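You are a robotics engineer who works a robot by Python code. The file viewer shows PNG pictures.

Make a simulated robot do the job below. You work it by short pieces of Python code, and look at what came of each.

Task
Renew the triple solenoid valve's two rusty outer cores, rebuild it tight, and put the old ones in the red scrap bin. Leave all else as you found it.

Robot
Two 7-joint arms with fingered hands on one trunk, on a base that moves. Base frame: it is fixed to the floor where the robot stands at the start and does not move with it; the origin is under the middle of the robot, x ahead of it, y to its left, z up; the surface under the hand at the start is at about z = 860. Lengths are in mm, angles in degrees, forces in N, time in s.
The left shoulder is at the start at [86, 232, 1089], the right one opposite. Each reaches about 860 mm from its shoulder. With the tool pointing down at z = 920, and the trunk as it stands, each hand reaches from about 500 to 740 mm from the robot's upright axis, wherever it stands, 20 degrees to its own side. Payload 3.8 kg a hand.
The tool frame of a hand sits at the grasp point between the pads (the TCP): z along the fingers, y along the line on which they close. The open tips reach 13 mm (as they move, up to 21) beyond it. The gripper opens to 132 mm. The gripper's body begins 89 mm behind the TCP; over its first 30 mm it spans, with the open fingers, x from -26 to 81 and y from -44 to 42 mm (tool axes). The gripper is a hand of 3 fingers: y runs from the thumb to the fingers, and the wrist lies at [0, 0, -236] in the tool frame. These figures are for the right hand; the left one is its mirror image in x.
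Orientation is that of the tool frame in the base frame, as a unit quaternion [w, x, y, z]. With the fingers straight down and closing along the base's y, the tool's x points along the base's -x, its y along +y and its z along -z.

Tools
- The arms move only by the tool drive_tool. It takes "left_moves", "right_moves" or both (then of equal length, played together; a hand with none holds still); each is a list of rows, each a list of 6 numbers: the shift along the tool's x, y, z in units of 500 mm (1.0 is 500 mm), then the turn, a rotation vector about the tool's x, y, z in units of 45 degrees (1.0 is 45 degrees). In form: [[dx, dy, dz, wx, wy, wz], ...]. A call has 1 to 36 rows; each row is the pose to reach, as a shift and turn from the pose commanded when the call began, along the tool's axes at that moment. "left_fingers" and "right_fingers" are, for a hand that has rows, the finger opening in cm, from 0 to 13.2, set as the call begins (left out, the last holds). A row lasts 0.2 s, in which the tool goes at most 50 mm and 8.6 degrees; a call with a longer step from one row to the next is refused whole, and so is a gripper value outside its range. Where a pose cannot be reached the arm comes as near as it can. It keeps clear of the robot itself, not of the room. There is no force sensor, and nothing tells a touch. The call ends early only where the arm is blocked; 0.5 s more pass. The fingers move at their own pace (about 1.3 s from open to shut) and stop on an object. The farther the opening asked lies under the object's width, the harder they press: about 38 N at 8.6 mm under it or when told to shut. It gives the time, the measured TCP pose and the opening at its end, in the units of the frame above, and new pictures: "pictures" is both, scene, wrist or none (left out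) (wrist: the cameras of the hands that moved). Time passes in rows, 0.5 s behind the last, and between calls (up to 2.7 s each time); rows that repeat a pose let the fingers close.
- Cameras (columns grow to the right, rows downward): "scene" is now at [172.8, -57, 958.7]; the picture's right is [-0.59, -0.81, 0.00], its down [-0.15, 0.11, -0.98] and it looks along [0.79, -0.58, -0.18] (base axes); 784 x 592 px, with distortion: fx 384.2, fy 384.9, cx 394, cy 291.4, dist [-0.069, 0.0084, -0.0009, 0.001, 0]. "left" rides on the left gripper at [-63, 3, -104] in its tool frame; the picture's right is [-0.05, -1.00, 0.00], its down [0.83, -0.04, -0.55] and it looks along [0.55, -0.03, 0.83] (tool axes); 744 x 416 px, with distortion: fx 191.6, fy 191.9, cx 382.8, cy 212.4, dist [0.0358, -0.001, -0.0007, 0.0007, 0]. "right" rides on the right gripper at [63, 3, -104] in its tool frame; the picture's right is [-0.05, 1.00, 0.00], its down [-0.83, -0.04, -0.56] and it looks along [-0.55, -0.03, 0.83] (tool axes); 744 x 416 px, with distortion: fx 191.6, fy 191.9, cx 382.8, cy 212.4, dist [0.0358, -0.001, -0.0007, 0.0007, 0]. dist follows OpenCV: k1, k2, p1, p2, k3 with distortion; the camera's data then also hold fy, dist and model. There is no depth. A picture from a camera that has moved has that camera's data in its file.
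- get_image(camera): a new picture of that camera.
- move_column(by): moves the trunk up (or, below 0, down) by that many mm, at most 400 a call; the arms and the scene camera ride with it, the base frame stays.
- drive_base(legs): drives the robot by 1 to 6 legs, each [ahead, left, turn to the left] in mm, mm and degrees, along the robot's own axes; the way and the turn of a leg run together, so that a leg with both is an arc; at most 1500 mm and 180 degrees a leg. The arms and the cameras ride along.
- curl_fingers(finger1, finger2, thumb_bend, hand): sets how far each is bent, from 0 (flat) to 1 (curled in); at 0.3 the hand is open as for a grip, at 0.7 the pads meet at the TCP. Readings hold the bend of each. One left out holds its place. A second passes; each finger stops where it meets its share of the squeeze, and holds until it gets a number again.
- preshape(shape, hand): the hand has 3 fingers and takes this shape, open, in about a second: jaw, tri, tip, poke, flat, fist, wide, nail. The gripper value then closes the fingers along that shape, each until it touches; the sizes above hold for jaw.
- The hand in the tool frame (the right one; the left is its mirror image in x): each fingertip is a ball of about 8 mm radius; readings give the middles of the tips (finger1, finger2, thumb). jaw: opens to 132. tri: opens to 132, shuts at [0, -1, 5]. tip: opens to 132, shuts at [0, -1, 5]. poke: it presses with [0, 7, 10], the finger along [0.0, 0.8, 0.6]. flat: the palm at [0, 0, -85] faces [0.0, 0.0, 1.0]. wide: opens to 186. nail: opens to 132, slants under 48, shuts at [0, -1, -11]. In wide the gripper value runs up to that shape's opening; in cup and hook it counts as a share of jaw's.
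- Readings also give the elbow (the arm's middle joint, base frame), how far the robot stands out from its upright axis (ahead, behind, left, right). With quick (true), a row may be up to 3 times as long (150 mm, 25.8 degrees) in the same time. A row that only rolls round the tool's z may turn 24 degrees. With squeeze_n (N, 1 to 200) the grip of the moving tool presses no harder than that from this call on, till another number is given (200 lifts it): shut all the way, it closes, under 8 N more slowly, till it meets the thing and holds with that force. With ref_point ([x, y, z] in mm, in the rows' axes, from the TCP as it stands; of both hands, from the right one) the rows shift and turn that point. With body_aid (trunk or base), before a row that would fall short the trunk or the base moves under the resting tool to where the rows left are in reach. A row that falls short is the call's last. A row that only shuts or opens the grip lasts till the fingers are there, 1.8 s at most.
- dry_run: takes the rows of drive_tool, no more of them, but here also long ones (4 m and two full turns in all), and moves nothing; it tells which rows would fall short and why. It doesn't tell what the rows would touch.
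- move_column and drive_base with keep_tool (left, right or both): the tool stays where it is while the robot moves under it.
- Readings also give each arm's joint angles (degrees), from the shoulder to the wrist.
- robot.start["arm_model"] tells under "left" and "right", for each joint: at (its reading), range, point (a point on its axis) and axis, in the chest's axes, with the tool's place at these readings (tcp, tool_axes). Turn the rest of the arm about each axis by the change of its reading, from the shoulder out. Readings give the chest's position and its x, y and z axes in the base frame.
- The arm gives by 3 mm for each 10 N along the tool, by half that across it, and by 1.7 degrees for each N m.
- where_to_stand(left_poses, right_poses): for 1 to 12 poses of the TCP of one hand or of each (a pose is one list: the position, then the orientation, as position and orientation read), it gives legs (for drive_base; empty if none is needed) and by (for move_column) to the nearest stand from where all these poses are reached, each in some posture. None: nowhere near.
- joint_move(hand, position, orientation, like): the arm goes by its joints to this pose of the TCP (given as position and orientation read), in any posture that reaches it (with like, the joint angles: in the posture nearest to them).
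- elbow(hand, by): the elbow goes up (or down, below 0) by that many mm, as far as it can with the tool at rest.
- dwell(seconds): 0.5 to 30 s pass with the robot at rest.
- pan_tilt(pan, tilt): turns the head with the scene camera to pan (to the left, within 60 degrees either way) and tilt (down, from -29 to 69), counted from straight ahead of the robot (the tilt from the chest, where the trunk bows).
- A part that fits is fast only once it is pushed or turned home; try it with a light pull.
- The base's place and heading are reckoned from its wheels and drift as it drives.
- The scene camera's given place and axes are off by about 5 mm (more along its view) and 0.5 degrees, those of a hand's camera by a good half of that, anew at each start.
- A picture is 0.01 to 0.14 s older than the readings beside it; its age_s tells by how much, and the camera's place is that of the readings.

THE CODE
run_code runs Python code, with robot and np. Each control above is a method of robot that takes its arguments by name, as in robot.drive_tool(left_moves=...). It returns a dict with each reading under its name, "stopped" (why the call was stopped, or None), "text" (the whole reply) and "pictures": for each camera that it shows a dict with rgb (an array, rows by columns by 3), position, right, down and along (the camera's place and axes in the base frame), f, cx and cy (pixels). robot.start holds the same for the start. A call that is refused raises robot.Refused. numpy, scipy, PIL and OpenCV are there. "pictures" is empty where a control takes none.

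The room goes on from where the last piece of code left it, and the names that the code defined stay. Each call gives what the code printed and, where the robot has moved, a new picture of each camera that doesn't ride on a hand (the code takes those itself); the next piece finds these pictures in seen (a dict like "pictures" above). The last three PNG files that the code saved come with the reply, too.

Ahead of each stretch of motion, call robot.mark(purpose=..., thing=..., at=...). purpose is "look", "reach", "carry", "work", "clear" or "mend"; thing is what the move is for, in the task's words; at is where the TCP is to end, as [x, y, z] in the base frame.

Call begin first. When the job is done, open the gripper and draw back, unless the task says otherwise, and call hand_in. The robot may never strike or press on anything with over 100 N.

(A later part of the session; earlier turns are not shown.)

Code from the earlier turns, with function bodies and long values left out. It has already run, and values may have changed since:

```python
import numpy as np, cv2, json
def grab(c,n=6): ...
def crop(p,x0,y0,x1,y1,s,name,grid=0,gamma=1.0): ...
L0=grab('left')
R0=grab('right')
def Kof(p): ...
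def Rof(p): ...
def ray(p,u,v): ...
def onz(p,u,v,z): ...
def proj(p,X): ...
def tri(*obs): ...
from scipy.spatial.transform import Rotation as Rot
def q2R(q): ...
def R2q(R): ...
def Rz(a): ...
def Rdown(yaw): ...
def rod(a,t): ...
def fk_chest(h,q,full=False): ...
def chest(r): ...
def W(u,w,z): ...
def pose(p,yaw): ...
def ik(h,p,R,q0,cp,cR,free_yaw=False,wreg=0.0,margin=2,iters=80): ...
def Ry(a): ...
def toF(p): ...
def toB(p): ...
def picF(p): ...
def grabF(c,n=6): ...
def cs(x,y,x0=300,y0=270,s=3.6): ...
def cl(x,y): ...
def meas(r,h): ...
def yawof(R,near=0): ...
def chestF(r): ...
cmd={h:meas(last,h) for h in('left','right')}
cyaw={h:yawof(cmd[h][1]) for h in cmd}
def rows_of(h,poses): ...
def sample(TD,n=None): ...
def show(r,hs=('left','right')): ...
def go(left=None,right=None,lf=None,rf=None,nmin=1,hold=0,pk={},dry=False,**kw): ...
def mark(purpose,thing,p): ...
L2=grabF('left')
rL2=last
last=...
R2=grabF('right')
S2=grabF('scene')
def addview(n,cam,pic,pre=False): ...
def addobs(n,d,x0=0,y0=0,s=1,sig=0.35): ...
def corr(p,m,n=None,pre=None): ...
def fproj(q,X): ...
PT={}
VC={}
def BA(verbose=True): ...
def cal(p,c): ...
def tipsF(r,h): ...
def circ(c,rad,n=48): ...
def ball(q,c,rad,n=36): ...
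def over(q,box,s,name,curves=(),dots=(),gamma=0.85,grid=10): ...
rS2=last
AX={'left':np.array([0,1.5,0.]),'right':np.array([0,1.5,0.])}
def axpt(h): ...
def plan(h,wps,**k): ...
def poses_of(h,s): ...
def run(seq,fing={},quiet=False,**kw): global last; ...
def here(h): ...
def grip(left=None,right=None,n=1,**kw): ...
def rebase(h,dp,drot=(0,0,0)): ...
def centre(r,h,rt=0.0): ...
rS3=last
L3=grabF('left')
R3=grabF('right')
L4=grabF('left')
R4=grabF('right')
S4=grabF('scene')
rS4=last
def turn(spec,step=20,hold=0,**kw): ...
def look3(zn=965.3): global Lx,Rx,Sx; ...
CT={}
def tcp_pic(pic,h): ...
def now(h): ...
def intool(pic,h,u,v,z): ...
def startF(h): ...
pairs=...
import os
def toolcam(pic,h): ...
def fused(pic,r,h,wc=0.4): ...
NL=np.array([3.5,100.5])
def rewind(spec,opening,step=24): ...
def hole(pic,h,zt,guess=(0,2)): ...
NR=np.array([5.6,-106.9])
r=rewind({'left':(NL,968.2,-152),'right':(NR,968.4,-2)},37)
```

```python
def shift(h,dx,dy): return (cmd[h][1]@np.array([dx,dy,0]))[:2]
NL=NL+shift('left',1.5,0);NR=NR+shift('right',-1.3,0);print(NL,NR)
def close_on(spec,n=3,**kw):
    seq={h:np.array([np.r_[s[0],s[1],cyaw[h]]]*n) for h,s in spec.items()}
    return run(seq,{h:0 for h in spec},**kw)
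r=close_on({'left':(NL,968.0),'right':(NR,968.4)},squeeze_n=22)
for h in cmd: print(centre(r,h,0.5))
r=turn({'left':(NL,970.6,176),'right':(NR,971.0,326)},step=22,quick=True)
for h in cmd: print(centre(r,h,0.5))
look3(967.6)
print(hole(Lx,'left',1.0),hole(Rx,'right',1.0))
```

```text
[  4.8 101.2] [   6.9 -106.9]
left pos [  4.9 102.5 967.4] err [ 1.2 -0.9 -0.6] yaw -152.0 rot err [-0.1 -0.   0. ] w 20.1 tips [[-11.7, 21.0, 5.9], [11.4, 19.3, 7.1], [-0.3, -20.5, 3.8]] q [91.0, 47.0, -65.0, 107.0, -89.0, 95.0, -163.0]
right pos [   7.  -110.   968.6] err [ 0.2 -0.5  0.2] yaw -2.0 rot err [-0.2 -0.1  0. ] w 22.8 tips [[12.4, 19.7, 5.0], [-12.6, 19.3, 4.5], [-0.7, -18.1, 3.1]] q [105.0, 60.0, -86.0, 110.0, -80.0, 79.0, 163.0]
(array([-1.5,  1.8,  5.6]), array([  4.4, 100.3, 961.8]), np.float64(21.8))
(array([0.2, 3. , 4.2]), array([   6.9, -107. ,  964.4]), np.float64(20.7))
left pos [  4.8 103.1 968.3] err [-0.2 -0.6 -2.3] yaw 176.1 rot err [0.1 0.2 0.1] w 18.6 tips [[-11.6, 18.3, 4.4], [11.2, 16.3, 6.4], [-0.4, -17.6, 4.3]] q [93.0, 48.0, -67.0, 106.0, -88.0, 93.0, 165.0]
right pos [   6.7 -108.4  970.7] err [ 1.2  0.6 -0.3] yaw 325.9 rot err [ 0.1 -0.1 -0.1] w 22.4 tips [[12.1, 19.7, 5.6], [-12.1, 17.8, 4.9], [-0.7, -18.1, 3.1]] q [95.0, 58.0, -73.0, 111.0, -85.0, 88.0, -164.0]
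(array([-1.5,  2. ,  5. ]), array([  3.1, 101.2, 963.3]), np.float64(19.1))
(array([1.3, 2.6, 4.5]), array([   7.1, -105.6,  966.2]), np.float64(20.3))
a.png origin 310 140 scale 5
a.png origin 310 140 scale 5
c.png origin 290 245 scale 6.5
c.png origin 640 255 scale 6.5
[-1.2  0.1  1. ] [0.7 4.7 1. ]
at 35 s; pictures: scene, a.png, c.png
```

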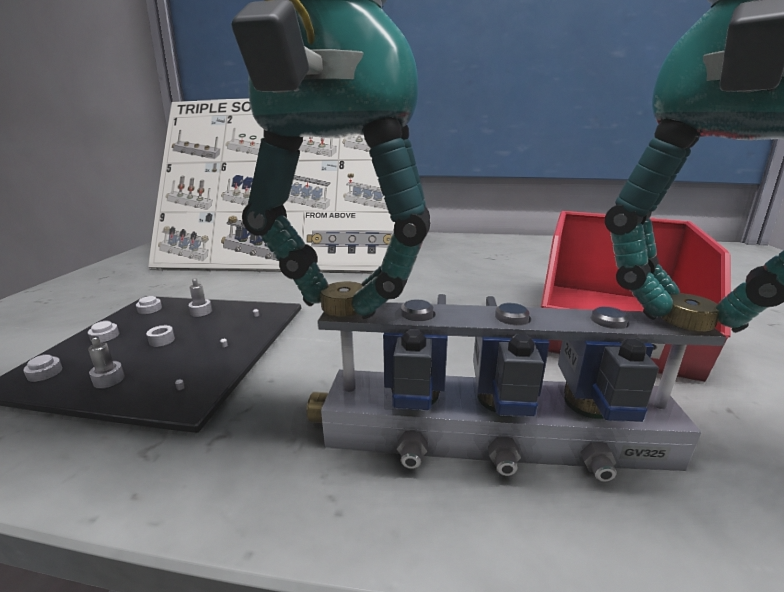

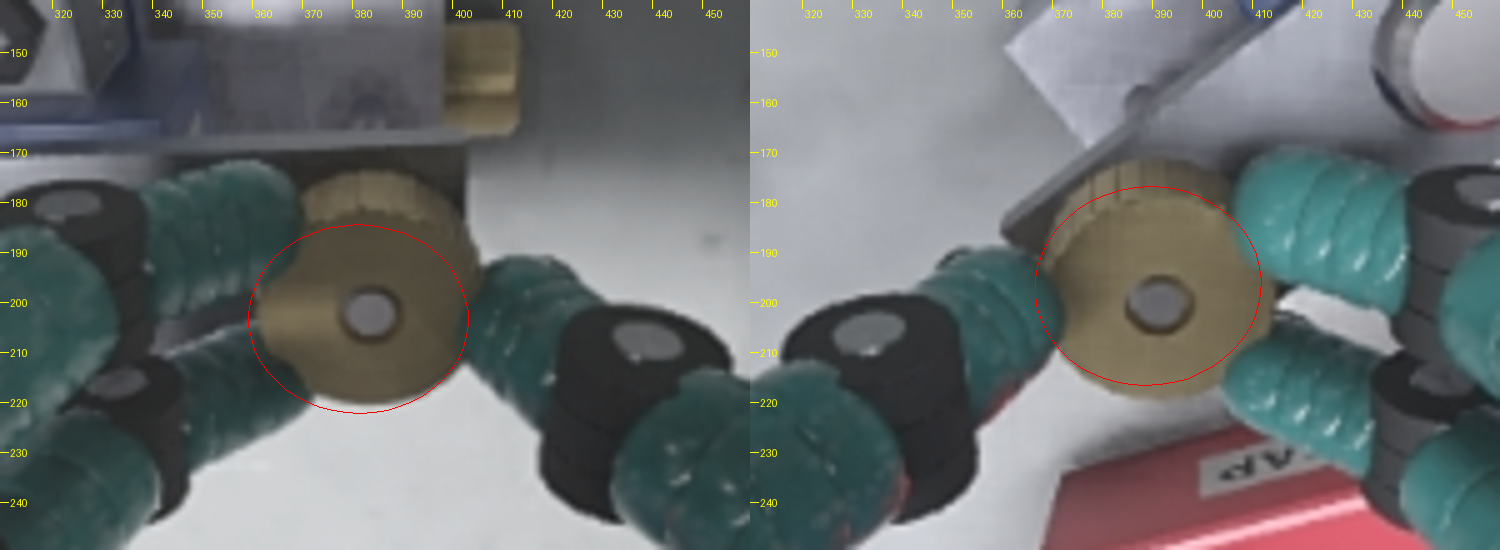

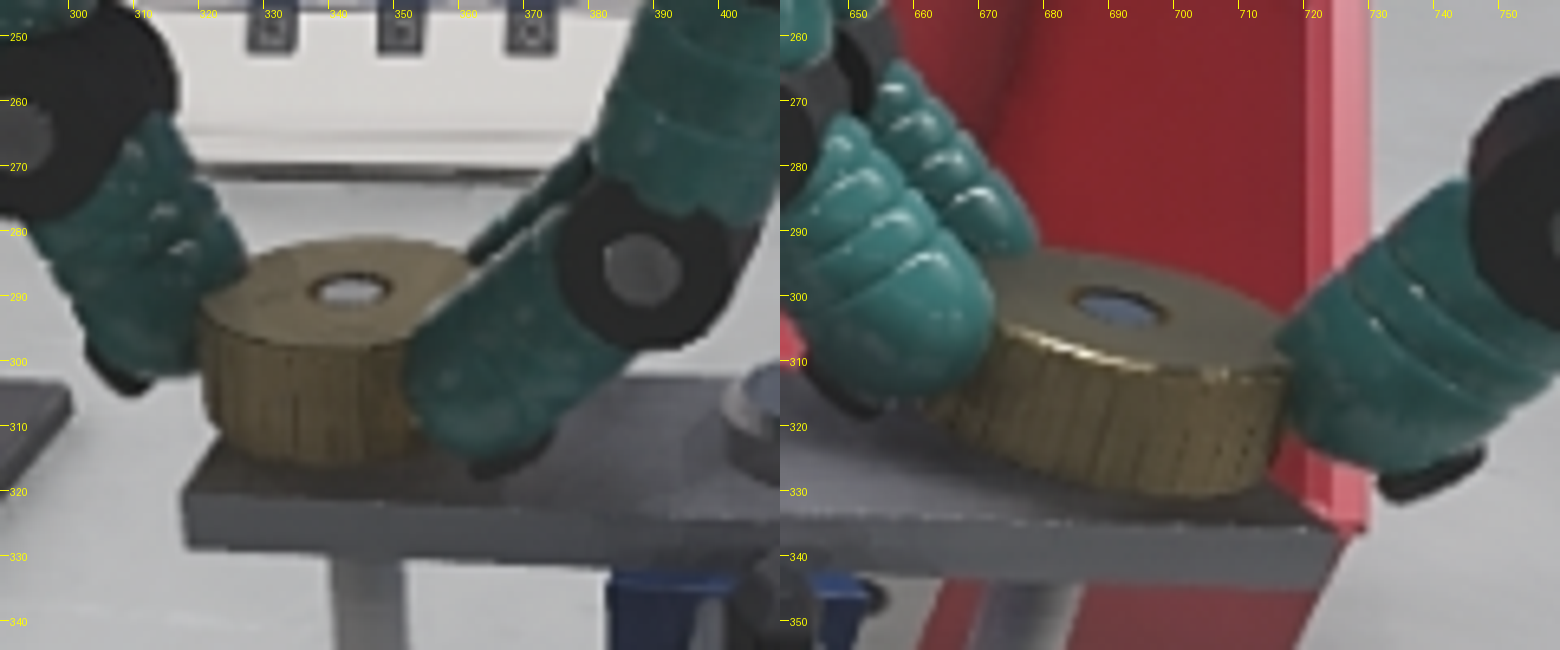

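```python
def cycle(zg,rise,zt=0.3):
    global NL,NR
    r=rewind({'left':(NL,zg,-152),'right':(NR,zg+0.3,-2)},37)
    a=hole(grab('left',3),'left',zt);b=hole(grab('right',3),'right',zt);print('open',a,b)
    if a is not None and np.abs(a[:2]).max()<7: NL=NL+shift('left',0.6*a[0],0.6*(a[1]-0.9))
    if b is not None and np.abs(b[:2]).max()<8: NR=NR+shift('right',0.6*(b[0]+0.3),0.6*(b[1]-4.4))
    print(NL,NR)
    r=close_on({'left':(NL,zg),'right':(NR,zg+0.3)})
    r=turn({'left':(NL,zg+rise,176),'right':(NR,zg+0.3+rise,326)},step=22,quick=True)
    for h in cmd: print(centre(r,h,0.5))
NL=np.array([4.2,101.8]);NR=np.array([7.2,-106.2])
cycle(968.6,2.8)
look3(968.6)
```

```text
left pos [  1.7 104.5 967.5] err [-1.3  0.5 -1.1] yaw -152.0 rot err [ 0.2 -0.1  0. ] w 39.0 tips [[-11.9, 27.1, 5.1], [11.6, 26.8, 4.7], [0.1, -27.0, 4.3]] q [91.0, 47.0, -65.0, 107.0, -90.0, 95.0, -163.0]
right pos [   8.1 -107.9  968.5] err [ 1.   0.8 -0.4] yaw -2.1 rot err [ 0.  -0.2 -0.1] w 37.9 tips [[11.9, 25.9, 5.1], [-12.5, 27.4, 4.8], [0.2, -27.4, 3.7]] q [105.0, 60.0, -86.0, 110.0, -80.0, 79.0, 163.0]
open [0.8 2.4 0.3] [-0.2  4.1  0.3]
[  5.  101.2] [   7.1 -106.4]
left pos [  2.  104.2 967.6] err [-1.9  0.8 -1. ] yaw -152.0 rot err [ 0.2 -0.1  0. ] w 23.5 tips [[-12.0, 20.7, 4.9], [11.7, 20.8, 5.2], [0.1, -19.5, 3.5]] q [91.0, 47.0, -65.0, 107.0, -90.0, 95.0, -163.0]
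right pos [   8.1 -107.9  968.9] err [ 1.  1. -0.] yaw -1.9 rot err [ 0.  -0.2  0.1] w 24.1 tips [[12.3, 18.9, 5.1], [-11.6, 20.3, 5.1], [0.6, -20.2, 4.2]] q [105.0, 60.0, -86.0, 110.0, -80.0, 79.0, 163.0]
left pos [  3.7 104.1 970.2] err [-1.5  0.4 -1.2] yaw 176.1 rot err [-0.   0.2  0.1] w 19.3 tips [[-12.2, 18.6, 5.6], [11.9, 17.7, 4.6], [0.2, -17.8, 3.3]] q [94.0, 48.0, -68.0, 107.0, -88.0, 93.0, 165.0]
right pos [   5.9 -108.5  971.1] err [ 0.1  0.  -0.6] yaw 326.1 rot err [ 0.2 -0.   0.1] w 22.6 tips [[11.9, 16.9, 4.7], [-12.1, 18.7, 5.1], [0.7, -17.8, 2.7]] q [95.0, 59.0, -73.0, 111.0, -85.0, 88.0, -164.0]
(array([-0.7,  2.5,  4.5]), array([  2.8, 101.6, 965.7]), np.float64(19.8))
(array([-1.3,  2.3,  4.2]), array([   8.2, -107.3,  966.9]), np.float64(19.7))
a.png origin 310 140 scale 5
a.png origin 310 140 scale 5
c.png origin 290 245 scale 6.5
c.png origin 640 255 scale 6.5
at 44 s; pictures: scene, a.png, c.png
```

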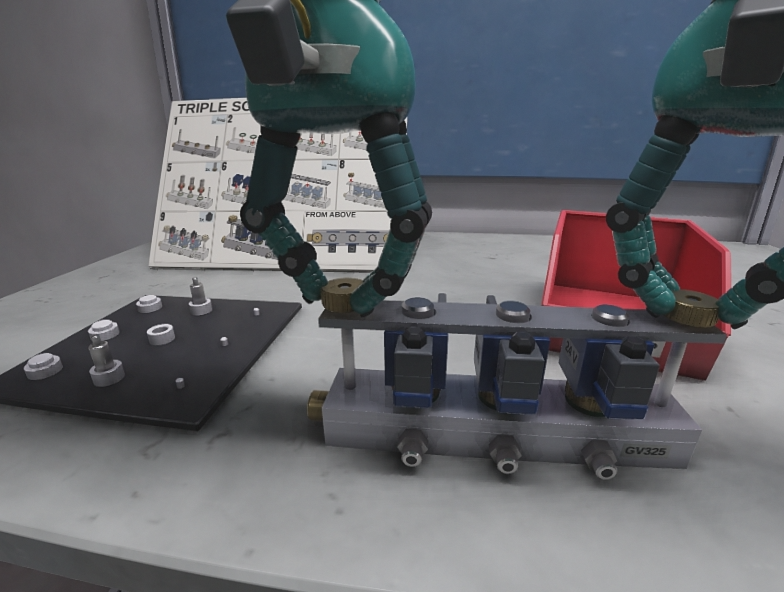

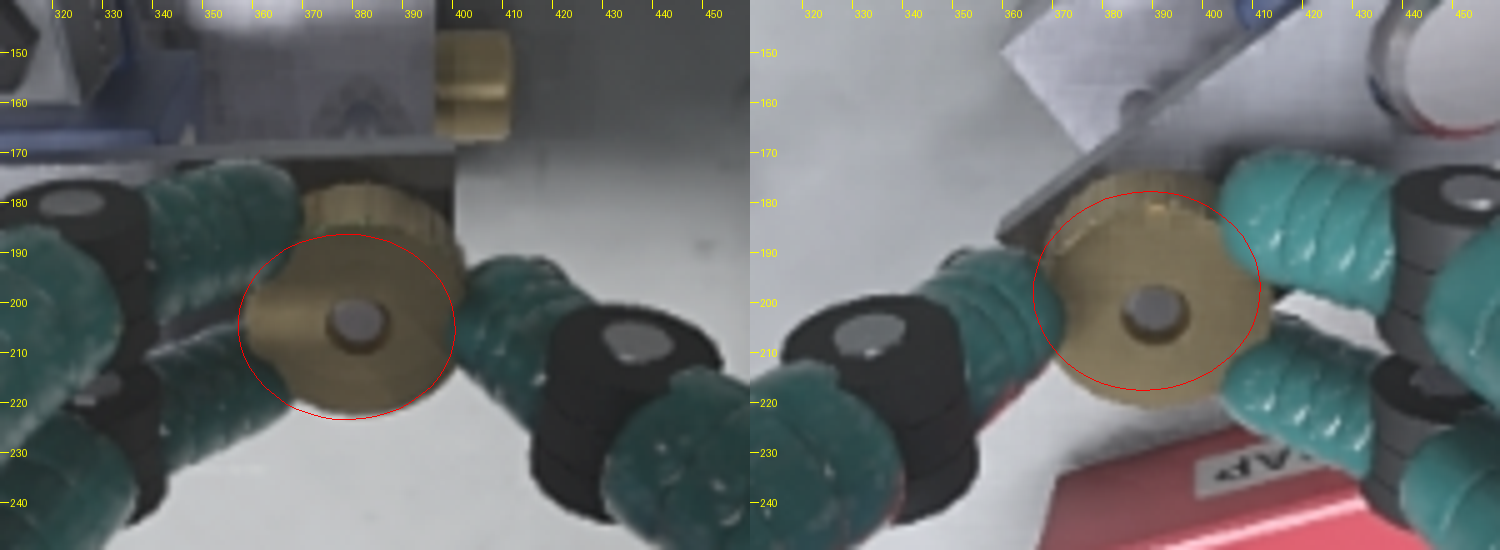

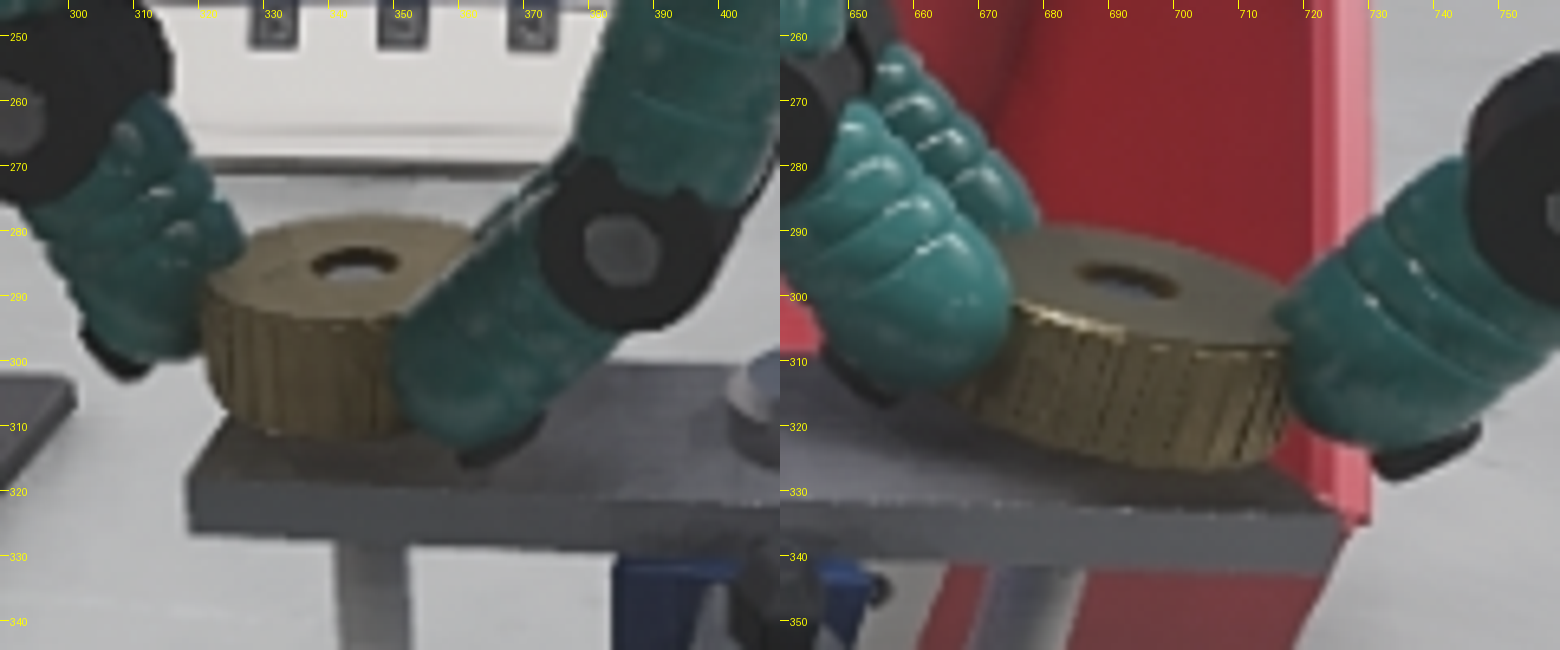

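```python
def gray(p): return cv2.cvtColor(p['rgb'],cv2.COLOR_RGB2GRAY).astype(np.float32)
def track(pa,pb,u,v,hw=8,hh=8,sr=14,guess=(0,0)):
    A=gray(pa);B=gray(pb);u=int(round(u));v=int(round(v));gu,gv=int(round(guess[0])),int(round(guess[1]))
    up=lambda I:cv2.resize(I,None,fx=5,fy=5,interpolation=cv2.INTER_CUBIC)
    T=up(A[v-hh:v+hh+1,u-hw:u+hw+1]);x0=max(0,u+gu-hw-sr);y0=max(0,v+gv-hh-sr)
    Sg=up(B[y0:v+gv+hh+sr+1,x0:u+gu+hw+sr+1])
    m=cv2.matchTemplate(Sg,T,cv2.TM_CCOEFF_NORMED);_,mx,_,l=cv2.minMaxLoc(m)
    return np.array([x0+l[0]/5-(u-hw),y0+l[1]/5-(v-hh)]),round(mx,2)
for nm,(u,v,hw,hh) in dict(sheet=(250,250,25,15),peg1=(180,384,8,8),sock=(106,372,18,12),trayC=(197,425,12,10),bin=(703,373,12,10),stain=(718,415,25,15),stainL=(245,415,25,18),port1=(413,460,12,12),port3=(608,476,12,12),label=(648,456,25,8),brass=(320,406,10,15),plug1=(416,340,12,10),plug3=(636,352,14,10),t2=(515,313,20,10),barL=(326,323,10,6),barR=(724,343,8,6)).items():
    print(nm,track(S2,Sx,u,v,hw,hh))
```

```text
sheet (array([ 0.2, -0.2]), 0.92)
peg1 (array([ 0.2, -0.2]), 0.99)
sock (array([ 0. , -0.2]), 0.97)
trayC (array([ 0. , -0.2]), 0.99)
bin (array([ 0.4, -0.2]), 1.0)
stain (array([-9. , -8.2]), 0.9)
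stainL (array([-7. ,  4.6]), 0.92)
port1 (array([-2., -1.]), 0.98)
port3 (array([-3.2, -2.8]), 0.97)
label (array([-3.8, -3. ]), 0.96)
brass (array([-2.4,  0.2]), 0.94)
plug1 (array([-2.6, -1. ]), 0.98)
plug3 (array([-2.6, -2.4]), 0.97)
t2 (array([-2.8, -1.4]), 0.92)
barL (array([-1.8,  0.4]), 1.0)
barR (array([-11.8,  13.4]), 0.81)
at 44 s; pictures: none, as the robot has not moved
```

```python
Sprev=Sx
mark('carry','thumb nuts',[*NL,975])
r=go(left=[(*NL,975.4,176,2)],right=[(*NR,975.7,326,2)])
look3(972)
for nm,(u,v,hw,hh) in dict(peg1=(180,384,8,8),port1=(411,459,12,12),port3=(605,473,12,12),nutL=(335,303,10,10),nutR=(700,315,12,12)).items():
    print(nm,track(Sprev,Sx,u,v,hw,hh))
```

```text
left pos [  6.1 104.4 970.3] err [ 0.9  0.7 -5.1] yaw 176.1 rot err [-0.   0.2  0.1] w 19.2 tips [[-12.2, 18.6, 5.6], [11.9, 17.7, 4.6], [0.2, -17.8, 3.3]] q [94.0, 48.0, -68.0, 107.0, -87.0, 93.0, 165.0]
right pos [   7.3 -108.5  971.4] err [ 1.6 -0.  -4.3] yaw 325.9 rot err [ 0.   0.  -0.1] w 22.1 tips [[11.9, 16.9, 4.7], [-12.1, 18.7, 5.1], [0.7, -17.8, 2.7]] q [96.0, 59.0, -72.0, 111.0, -84.0, 88.0, -163.0]
a.png origin 310 140 scale 5
a.png origin 310 140 scale 5
c.png origin 290 245 scale 6.5
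c.png origin 640 255 scale 6.5
peg1 (array([-1. ,  0.2]), 0.98)
port1 (array([ 0. , -2.4]), 0.98)
port3 (array([ 0.2, -2.8]), 0.98)
nutL (array([ 0. , -2.8]), 0.9)
nutR (array([ 0.2, -2.8]), 0.84)
at 45 s; pictures: scene, a.png, c.png
```

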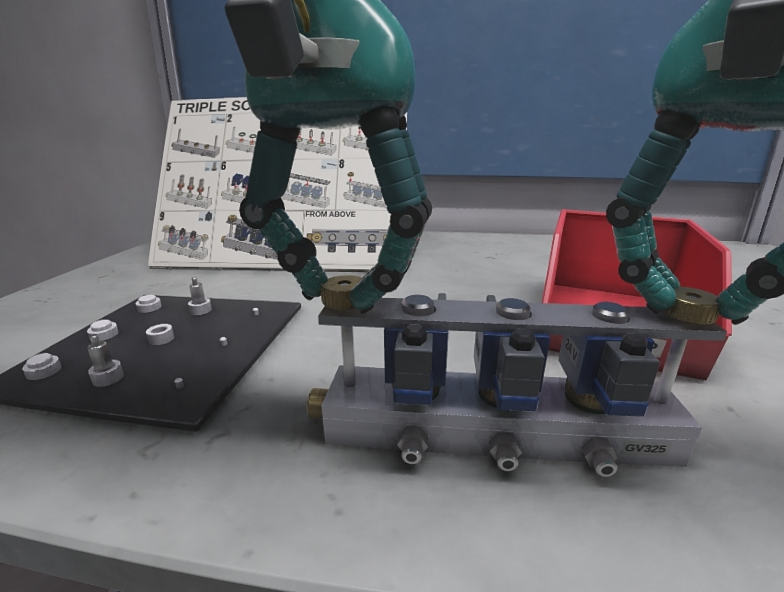

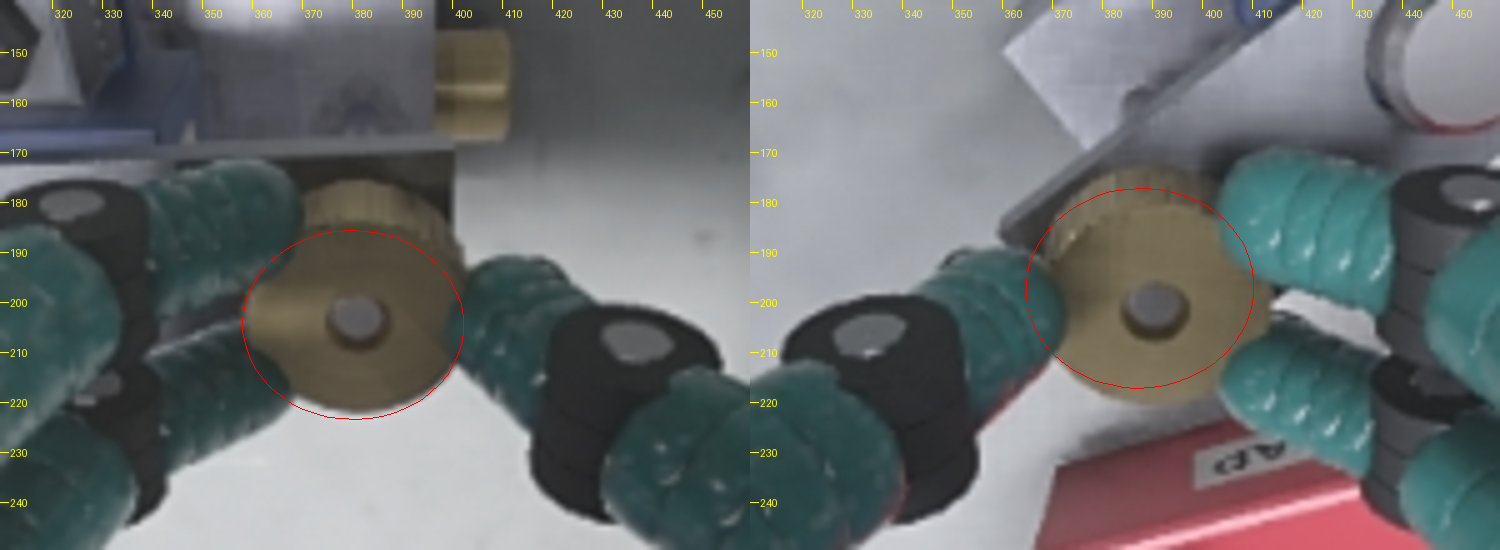

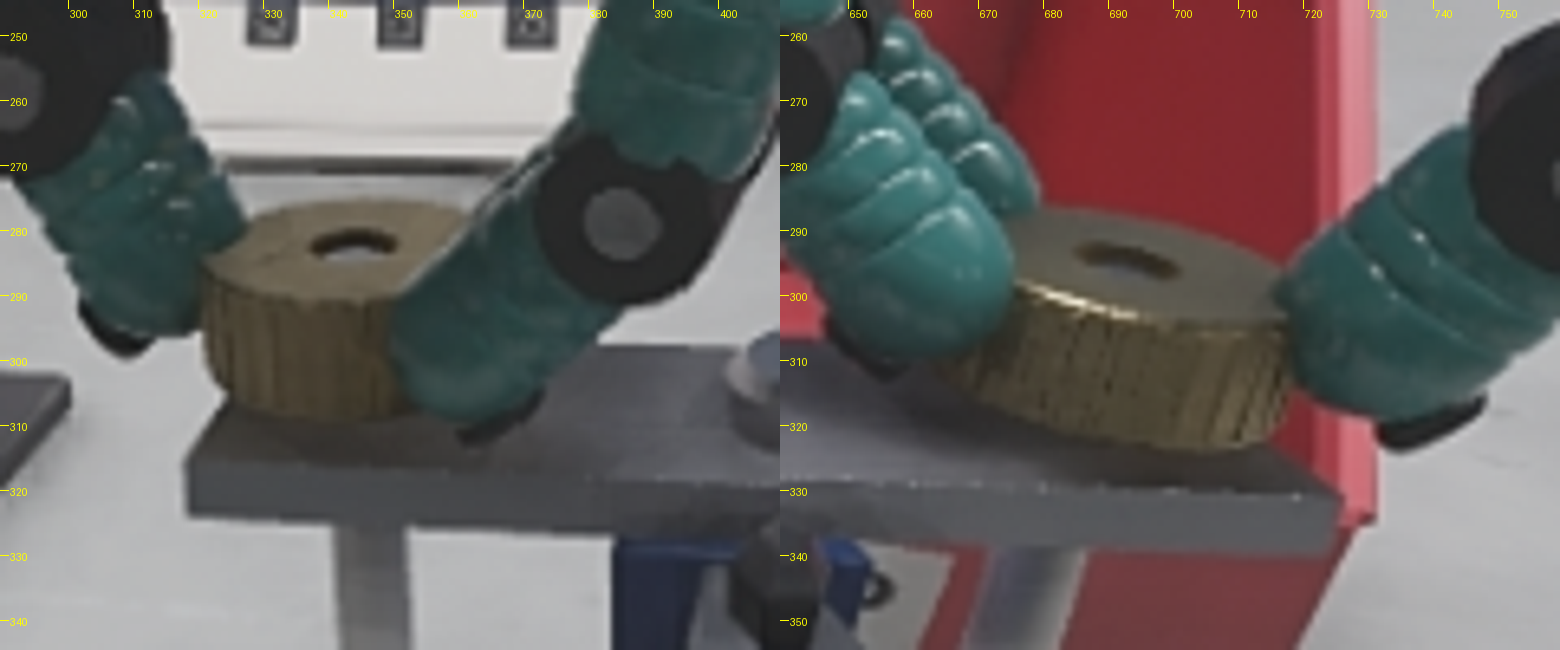

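```python
mark('work','thumb nuts',[*NL,970])
r=go(left=[(*NL,970.2,176,3)],right=[(*NR,970.4,326,3)],quiet=True)
def nutrise(Sa,Sb,ya):
    o=[]
    for (u,v,hw,hh),(pu,pv) in (((335,303-ya,10,9),(411,459)),((700,315-ya*1.05,12,10),(605,473))):
        d,c=track(Sa,Sb,u,v,hw,hh);e,_=track(Sa,Sb,pu,pv,12,12);o.append((round(float(-(d[1]-e[1])*0.64),2),c,e.round(1).tolist()))
    return o
_run=run
zg=969.8;Sa=Sprev;ya=0;strokes=3
def cycle(zg,rise,zt=0.0):
    global NL,NR
    import io,contextlib
    with contextlib.redirect_stdout(io.StringIO()) as f:
        r=rewind({'left':(NL,zg,-152),'right':(NR,zg+0.2,-2)},37)
        a=hole(grab('left',3),'left',zt);b=hole(grab('right',3),'right',zt)
        if a is not None and np.abs(a[:2]).max()<7: NL=NL+shift('left',0.5*a[0],0.5*(a[1]-1.4))
        if b is not None and np.abs(b[:2]).max()<8: NR=NR+shift('right',0.5*(b[0]+0.3),0.5*(b[1]-4.2))
        r=close_on({'left':(NL,zg),'right':(NR,zg+0.2)})
    if 'STOP' in f.getvalue(): print(f.getvalue());raise SystemExit
    print('open',a,b,NL,NR)
    r=turn({'left':(NL,zg+rise,176),'right':(NR,zg+0.2+rise,326)},step=22,quick=True)
NL=np.array([4.6,101.7])
cycle(zg,3.0);strokes+=1
look3(zg+1);print(nutrise(Sa,Sx,ya))
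```

```text
open [ 1.5  3.1 -0. ] [-1.2  4.9  0. ] [  5.7 101.3] [   7.6 -106.1]
left pos [  5.4 104.2 970.6] err [-0.5  0.4 -2.2] yaw 176.1 rot err [0.1 0.2 0.1] w 21.0 tips [[-12.0, 18.6, 5.3], [12.3, 18.6, 5.0], [-0.3, -15.6, 2.8]] q [94.0, 48.0, -69.0, 107.0, -87.0, 92.0, 165.0]
right pos [   5.5 -107.5  971.1] err [-0.7  0.6 -1.9] yaw 326.1 rot err [0.2 0.1 0.1] w 19.4 tips [[12.3, 17.0, 4.2], [-12.3, 18.9, 4.3], [-0.6, -17.7, 4.3]] q [95.0, 58.0, -72.0, 110.0, -84.0, 88.0, -164.0]
a.png origin 310 140 scale 5
a.png origin 310 140 scale 5
c.png origin 290 245 scale 6.5
c.png origin 640 255 scale 6.5
[(0.26, 0.58, [-0.2, -0.2]), (0.77, 0.77, [-1.0, -0.2])]
at 55 s; pictures: scene, a.png, c.png
```

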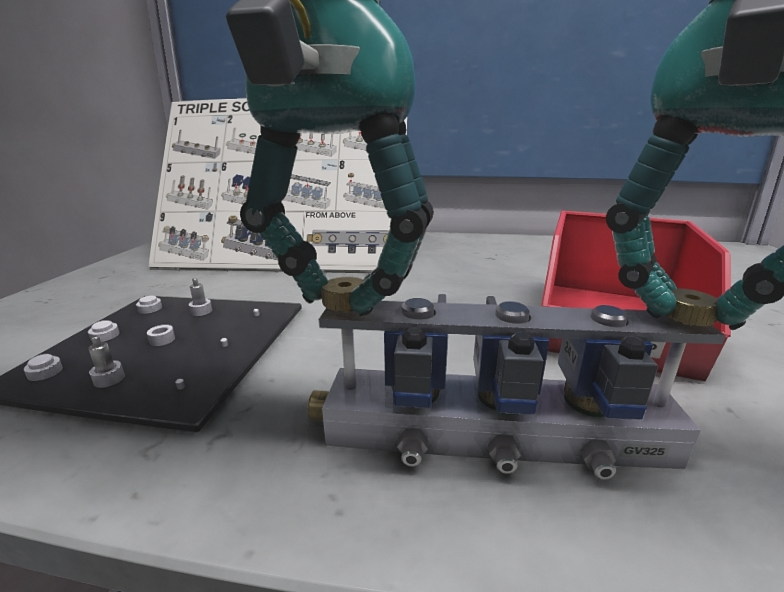

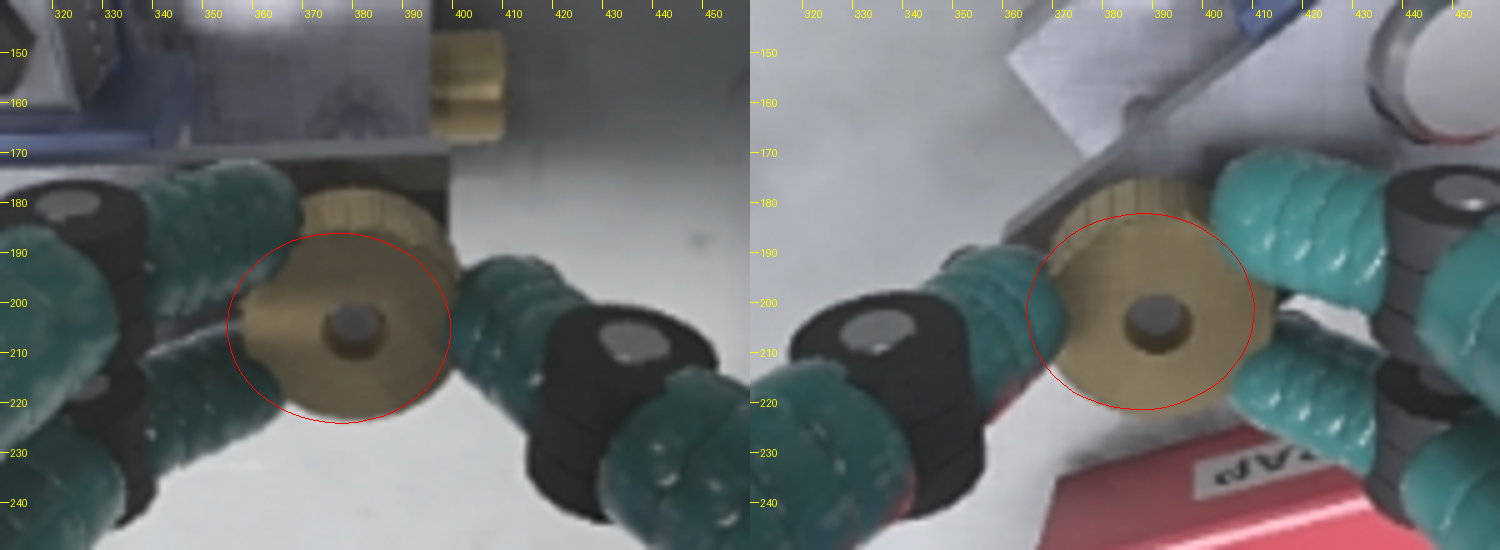

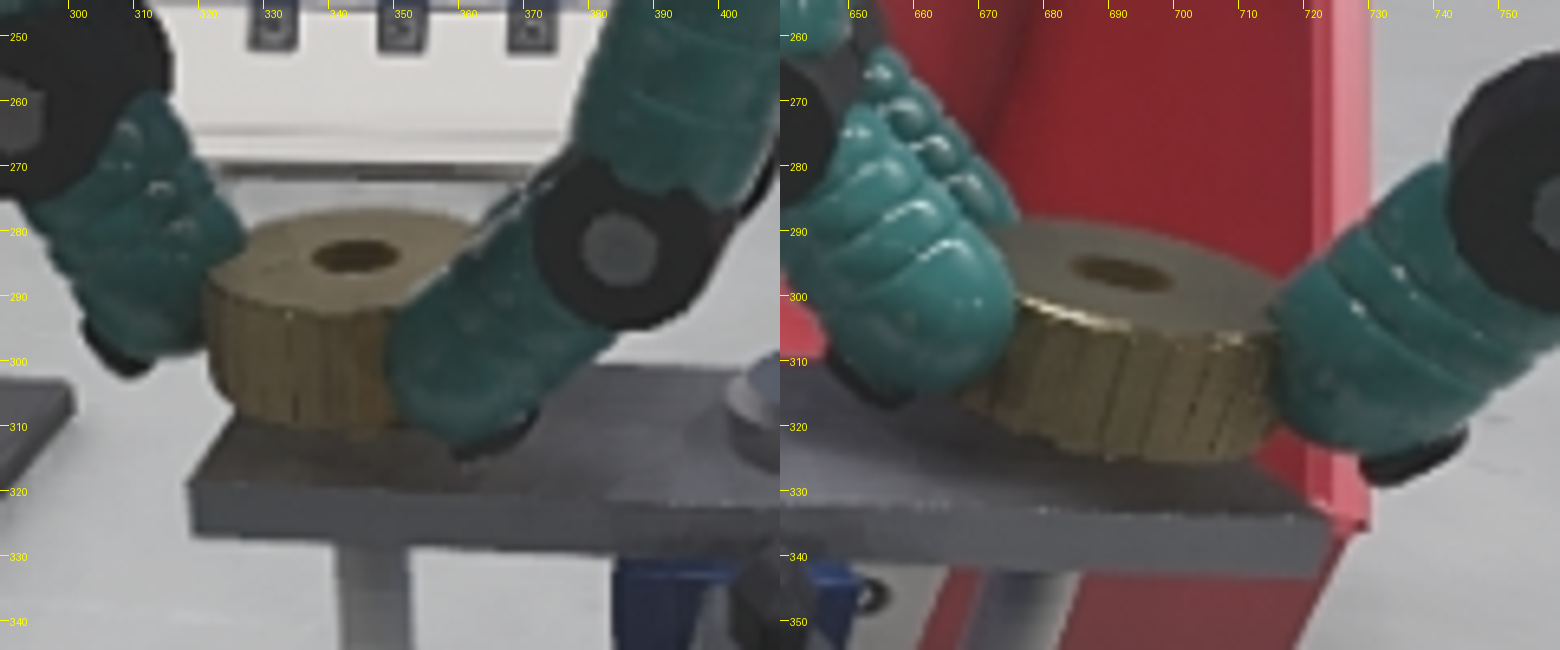

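```python
def darkhole(S,u,v):
    g=cv2.resize(gray(S)[int(v)-9:int(v)+10,int(u)-14:int(u)+15],None,fx=5,fy=5,interpolation=cv2.INTER_CUBIC)
    T=np.zeros((45,105),np.uint8);cv2.ellipse(T,(52,22),(33,11),0 if u<500 else 10,0,360,255,-1)
    m=cv2.matchTemplate(g,-T.astype(np.float32),cv2.TM_CCOEFF_NORMED);_,mx,_,l=cv2.minMaxLoc(m)
    return np.array([int(u)-14+(l[0]+52.5)/5-0.5,int(v)-9+(l[1]+22.5)/5-0.5]),round(mx,2)
Sref=Sx
def nutstate(S,hl,hr):
    a,ca=darkhole(S,*hl);b,cb=darkhole(S,*hr)
    ea,_=track(Sref,S,412,338,12,10);eb,_=track(Sref,S,633,349,14,10)
    return a,b,-(a[1]-ea[1])*0.64,-(b[1]-eb[1])*0.63,(ca,cb,ea,eb)
hl,hr,zl,zr,inf=nutstate(Sx,(344,284),(692,296));print(hl,hr,zl,zr,inf)
def strokes_off(nmax,rise=2.8):
    global hl,hr,zl,zr,zg,strokes
    for i in range(nmax):
        zg+=1.14;cycle(zg,rise);strokes+=1
        S=grabF('scene',4);hl,hr,a,b,inf=nutstate(S,hl-[0,2],hr-[0,2])
        print('stroke',strokes,'rise %.2f %.2f'%(a-zl,b-zr),hl,hr,inf);d=max(a-zl,b-zr);zl,zr=a,b
        if d>1.7 or min(inf[:2])<0.6: break
    look3(zg+1)
strokes_off(3)
```

```text
[344.2 284. ] [692.4 296.8] -181.76 -186.984 (0.93, 0.89, array([0., 0.]), array([0., 0.]))
open [-0.5  1.3  0. ] [1.  5.2 0. ] [  5.4 101.2] [   7.  -105.6]
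left pos [  4.  105.5 972.3] err [-1.6  1.8 -1.4] yaw 176.3 rot err [0.3 0.4 0.3] w 19.0 tips [[-12.3, 18.1, 5.1], [12.1, 18.9, 5.3], [-0.2, -16.7, 4.3]] q [94.0, 48.0, -69.0, 106.0, -87.0, 93.0, 165.0]
right pos [   6.5 -106.1  974.4] err [0.9 1.6 0.5] yaw 325.9 rot err [ 0.1  0.1 -0.1] w 19.5 tips [[12.2, 16.5, 5.6], [-12.0, 18.1, 6.0], [-0.1, -17.2, 3.8]] q [94.0, 58.0, -71.0, 110.0, -85.0, 89.0, -163.0]
stroke 5 rise 2.69 4.79 [344.2 280.8] [691.6 290.4] (0.93, 0.89, array([-1.4,  1. ]), array([-1.6,  1.2]))
a.png origin 310 140 scale 5
a.png origin 310 140 scale 5
c.png origin 290 245 scale 6.5
c.png origin 640 255 scale 6.5
at 66 s; pictures: scene, a.png, c.png
```

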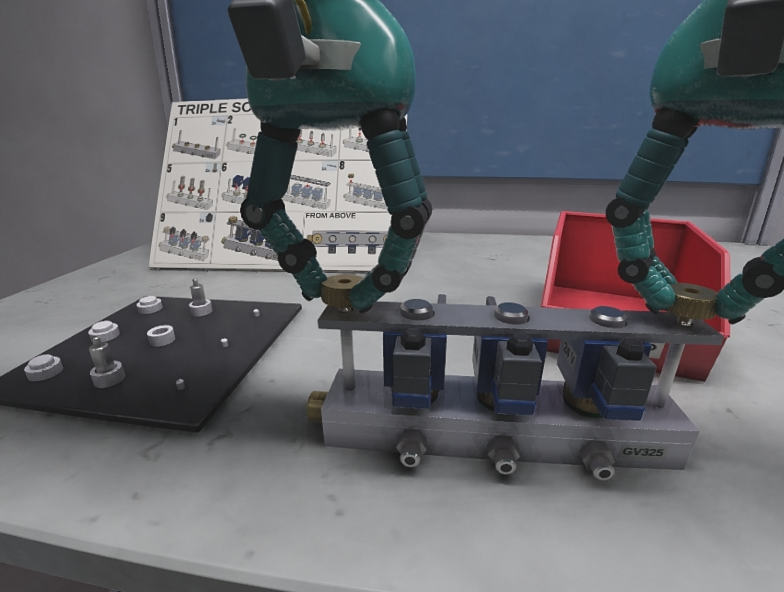

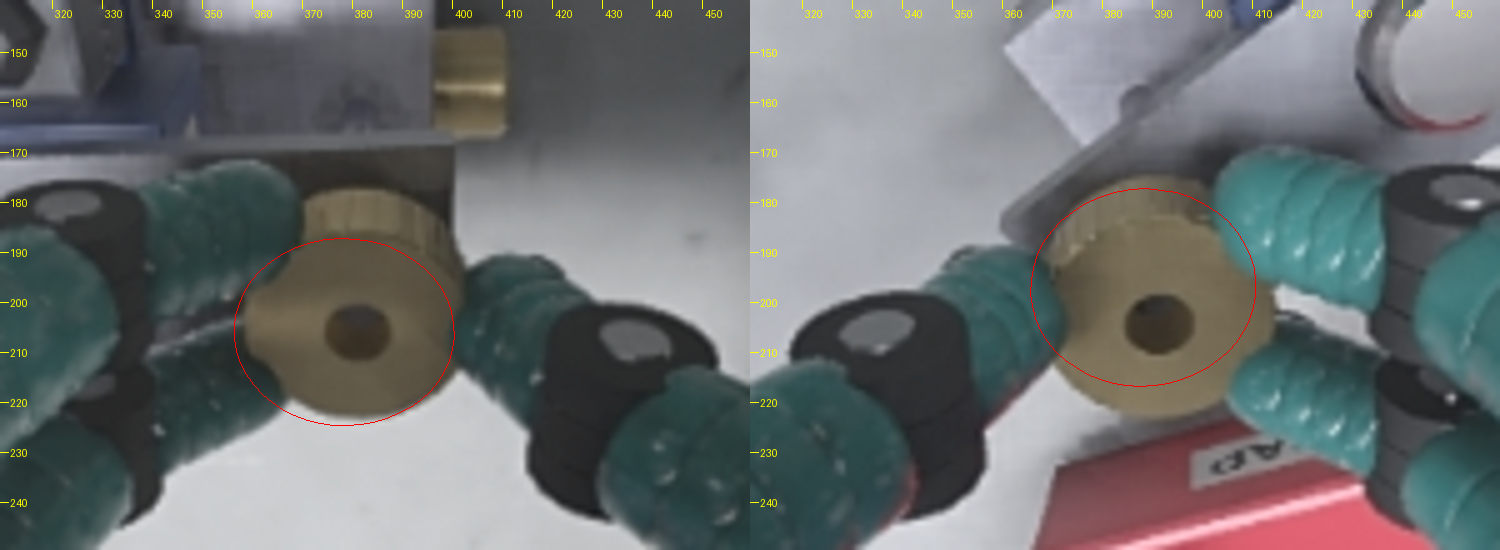

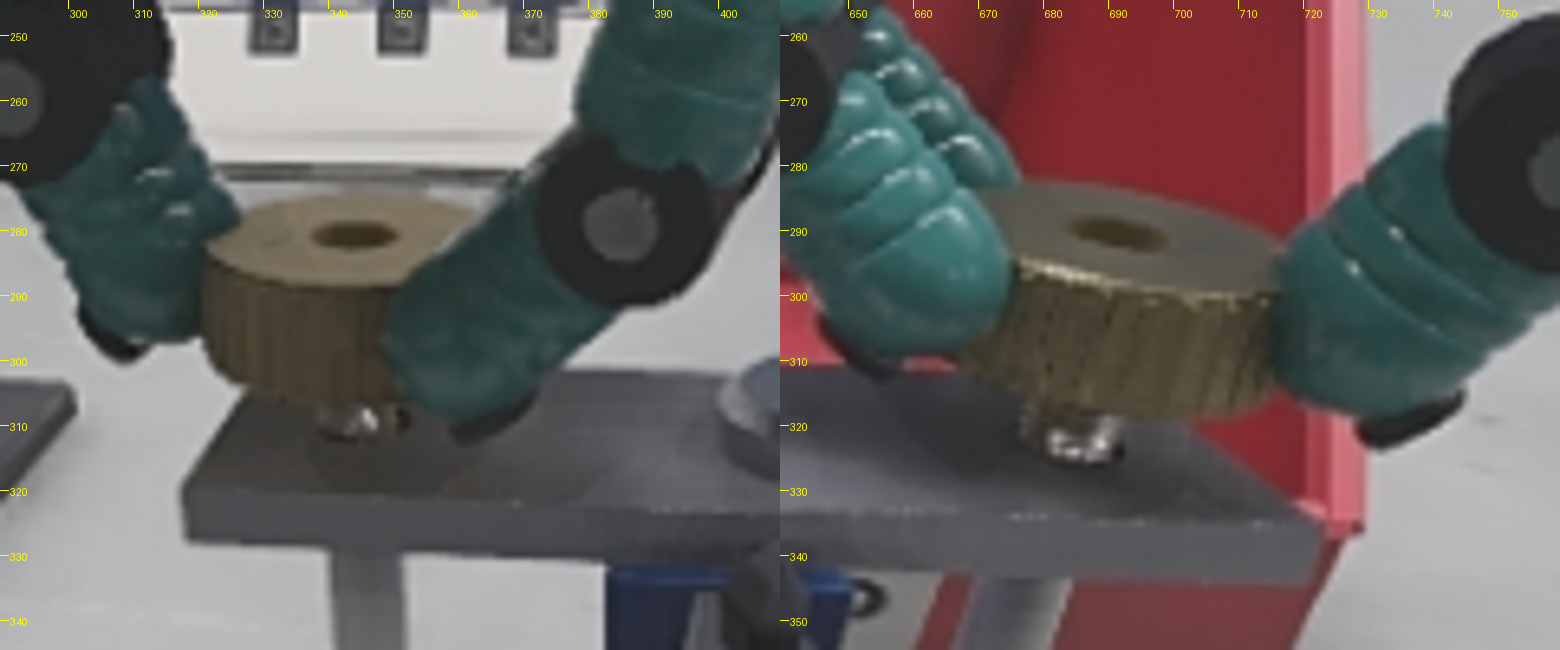

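```python
Sprev=Sx
mark('carry','thumb nuts',[*NL,985])
r=go(left=[(*NL,985,176,3)],right=[(*NR,986,326,3)])
Sx=grabF('scene')
for nm,(u,v,hw,hh) in dict(peg1=(180,384,8,8),port1=(411,459,12,12),port3=(605,473,12,12)).items():
    print(nm,track(Sprev,Sx,u,v,hw,hh))
def onxy(q,u,v,xy):
    o,d=ray(q,u,v);t=(np.array(xy)-o[:2])@d[:2]/(d[:2]@d[:2]);return o+d*t
q=VC['s1']
print('table',onxy(q,*cs(100,638),PT['manFL'][:2]),onxy(q,*cs(1406,733),PT['manFR'][:2]))
def ontoolx(q,r,h,u,v,x):
    p,R=meas(r,h);o,d=ray(q,u,v);o=R.T@(o-p);d=R.T@d;return o+d*(x-o[0])/d[0]
q=VC['S2']
for nm,uv,x in (('th mid',(152,508),-12),('th dist',(303,757),-10),('f mid',(1014,497),-23),('f dist',(967,745),-22)):
    print(nm,ontoolx(q,rS2,'left',*cs(*uv,190,20,4),x))
q=cal(S4,'scene')
for nm,uv,x in (('th mid',(254,234),-12),('th dist',(299.7,277),-10),('f mid',(426,222),-23),('f dist',(405,277),-22)):
    print(nm,ontoolx(q,rS4,'left',*uv,x))
q=VC['R2']
for nm,uv,z in (('binFLtop',(853,447),909),('binFRtop',(667,407),909),('binBLtop',(787,654),960),('binBRtop',(623,633),960),('binLknee',(845,548),960),('stA1',(875,466),868),('stA2',(872,513),868),('stB1',(941,464),868),('stB2',(933,511),868)):
    print(nm,onz(q,*cs(*uv,0,0,2),z))
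print(tri((VC['R2'],*cs(787,654,0,0,2)),(VC['s1'],561,211)),tri((VC['R2'],*cs(623,633,0,0,2)),(VC['s1'],689,221)))
q=VC['s1'];print('tray',onz(q,*cs(995,780,0,270,5),866),onz(q,*cs(1503,172,0,270,5),866),'sheet',onz(q,405,274,862),onz(q,149,268,862))
```

```text
left pos [  4.8 104.6 984.5] err [-0.8  0.9 -0.5] yaw 176.0 rot err [0.3 0.3 0. ] w 18.7 tips [[-12.3, 18.1, 5.1], [12.1, 18.9, 5.3], [-0.2, -16.7, 4.3]] q [96.0, 48.0, -68.0, 106.0, -86.0, 94.0, 165.0]
right pos [   5.6 -107.   985.9] err [-0.   0.7 -0.1] yaw 325.9 rot err [ 0.1 -0.  -0.1] w 19.5 tips [[12.2, 16.5, 5.6], [-12.0, 18.1, 6.0], [-0.1, -17.2, 3.8]] q [95.0, 58.0, -70.0, 110.0, -84.0, 90.0, -164.0]
peg1 (array([0., 0.]), 1.0)
port1 (array([0., 0.]), 1.0)
port3 (array([0., 0.]), 1.0)
table [-20.4 114.6 860.2] [ -19.2 -121.7  860.5]
th mid [-12.  -58.1 -46.3]
th dist [-10.  -44.  -15.4]
f mid [-23.   51.7 -45.5]
f dist [-22.   45.9 -12.1]
th mid [-12.  -48.7 -42.8]
th dist [-10.  -27.4 -15.8]
f mid [-23.   44.1 -43.3]
f dist [-22.   31.8 -11.5]
binFLtop [122.2 -52.4 909. ]
binFRtop [  79.  -187.7  909. ]
binBLtop [ 322.4 -110.8  960. ]
binBRtop [ 277.2 -254.5  960. ]
binLknee [175.4 -64.3 960. ]
stA1 [176.4 -20.8 868. ]
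stA2 [238.  -17.9 868. ]
stB1 [177.2  39.2 868. ]
stB2 [238.1  42.7 868. ]
(array([ 309.5, -110.2,  967. ]), [0.8, 0.8]) (array([ 263.5, -247.8,  968.1]), [0.7, 0.7])
tray [-20.2 210.8 866. ] [200.1 214.4 866. ] sheet [337.9  98.4 862. ] [320.7 526.6 862. ]
at 68 s; pictures: scene
```

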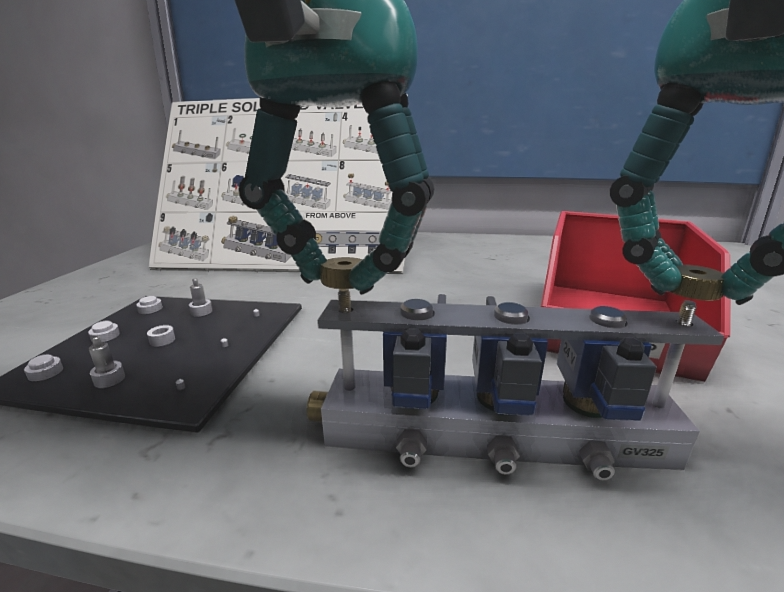

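```python
PNL=np.array([120,160.]);PNR=np.array([120,20.])
Lw=[(*NL,998,172,15),(65,140,1000,120),(*PNL,975,90),(*PNL,895,90,30),(*PNL,877.6,90,7)]
Rw=[(*NR,998,316,15),(60,-75,1000,150),(*PNR,975,90),(*PNR,895,90,30),(*PNR,877.2,90,7)]
sq=go(left=Lw,right=Rw,pk=dict(wmax=20,acc=14),dry=True)
for a,b in zip(sq['left'],sq['right']): print(a,b,round(np.linalg.norm(a[:2]-b[:2])))
```

```text
19 right hand would fall short: row 11, 12, 13, 14, 15, 16, 17, 18, 19 (row 11: joint 7 at its end (1 is at the shoulder); short by 9.0 mm and 171.0 degrees; another posture of the arm reaches the last pose; with body_aid the robot looks for a place from which the rows are in reach)
left fingertips at the last pose, as now bent (base frame): [[669.0, -266.0, 872.0], [661.0, -289.0, 872.0], [699.0, -288.0, 873.0]]
right fingertips at the last pose, as now bent (base frame): [[621.0, -424.0, 872.0], [628.0, -401.0, 872.0], [657.0, -423.0, 873.0]]
[  5.4 101.2 987.1 175.3] [   7.  -105.6  990.   322.7] 207
[  5.5 101.3 993.5 173.3] [   8.7 -104.6  997.2  311.3] 206
[ 10.3 104.4 998.2 167.8] [  14.5 -101.3  998.3  292.6] 206
[ 19.6 110.4 998.5 159.7] [ 20.6 -97.7 998.5 273.5] 208
[ 31.5 118.2 998.9 149.3] [ 26.6 -94.2 998.7 254.5] 212
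[ 44.7 126.8 999.3 137.7] [ 32.7 -90.7 999.  235.4] 218
[ 59.  135.3 998.5 126.1] [ 38.8 -87.2 999.2 216.3] 223
[ 75.8 143.6 994.4 114.5] [ 45.1 -83.2 999.3 197.3] 229
[ 95.5 151.1 986.1 103.4] [ 52.  -78.1 999.  178.2] 233
[112.  157.1 974.8  94.4] [ 59.9 -71.  998.1 159.1] 234
[119.5 159.8 957.4  90.3] [ 70.4 -58.4 995.6 140.1] 224
[120.  160.  939.9  90. ] [ 88.  -30.7 988.4 122. ] 193
[120.  160.  922.5  90. ] [106.9  -0.7 980.4 103.1] 161
[120.  160.  906.5  90. ] [119.3  18.9 960.4  90.7] 141
[120.  160.  894.9  90. ] [120.   20.  931.5  90. ] 140
[120. 160. 888.  90.] [120.   20.  904.7  90. ] 140
[120. 160. 884.  90.] [120.   20.  889.1  90. ] 140
[120.  160.  879.9  90. ] [120.   20.  882.1  90. ] 140
[120.  160.  877.6  90. ] [120.   20.  877.2  90. ] 140
at 68 s; pictures: scene
```

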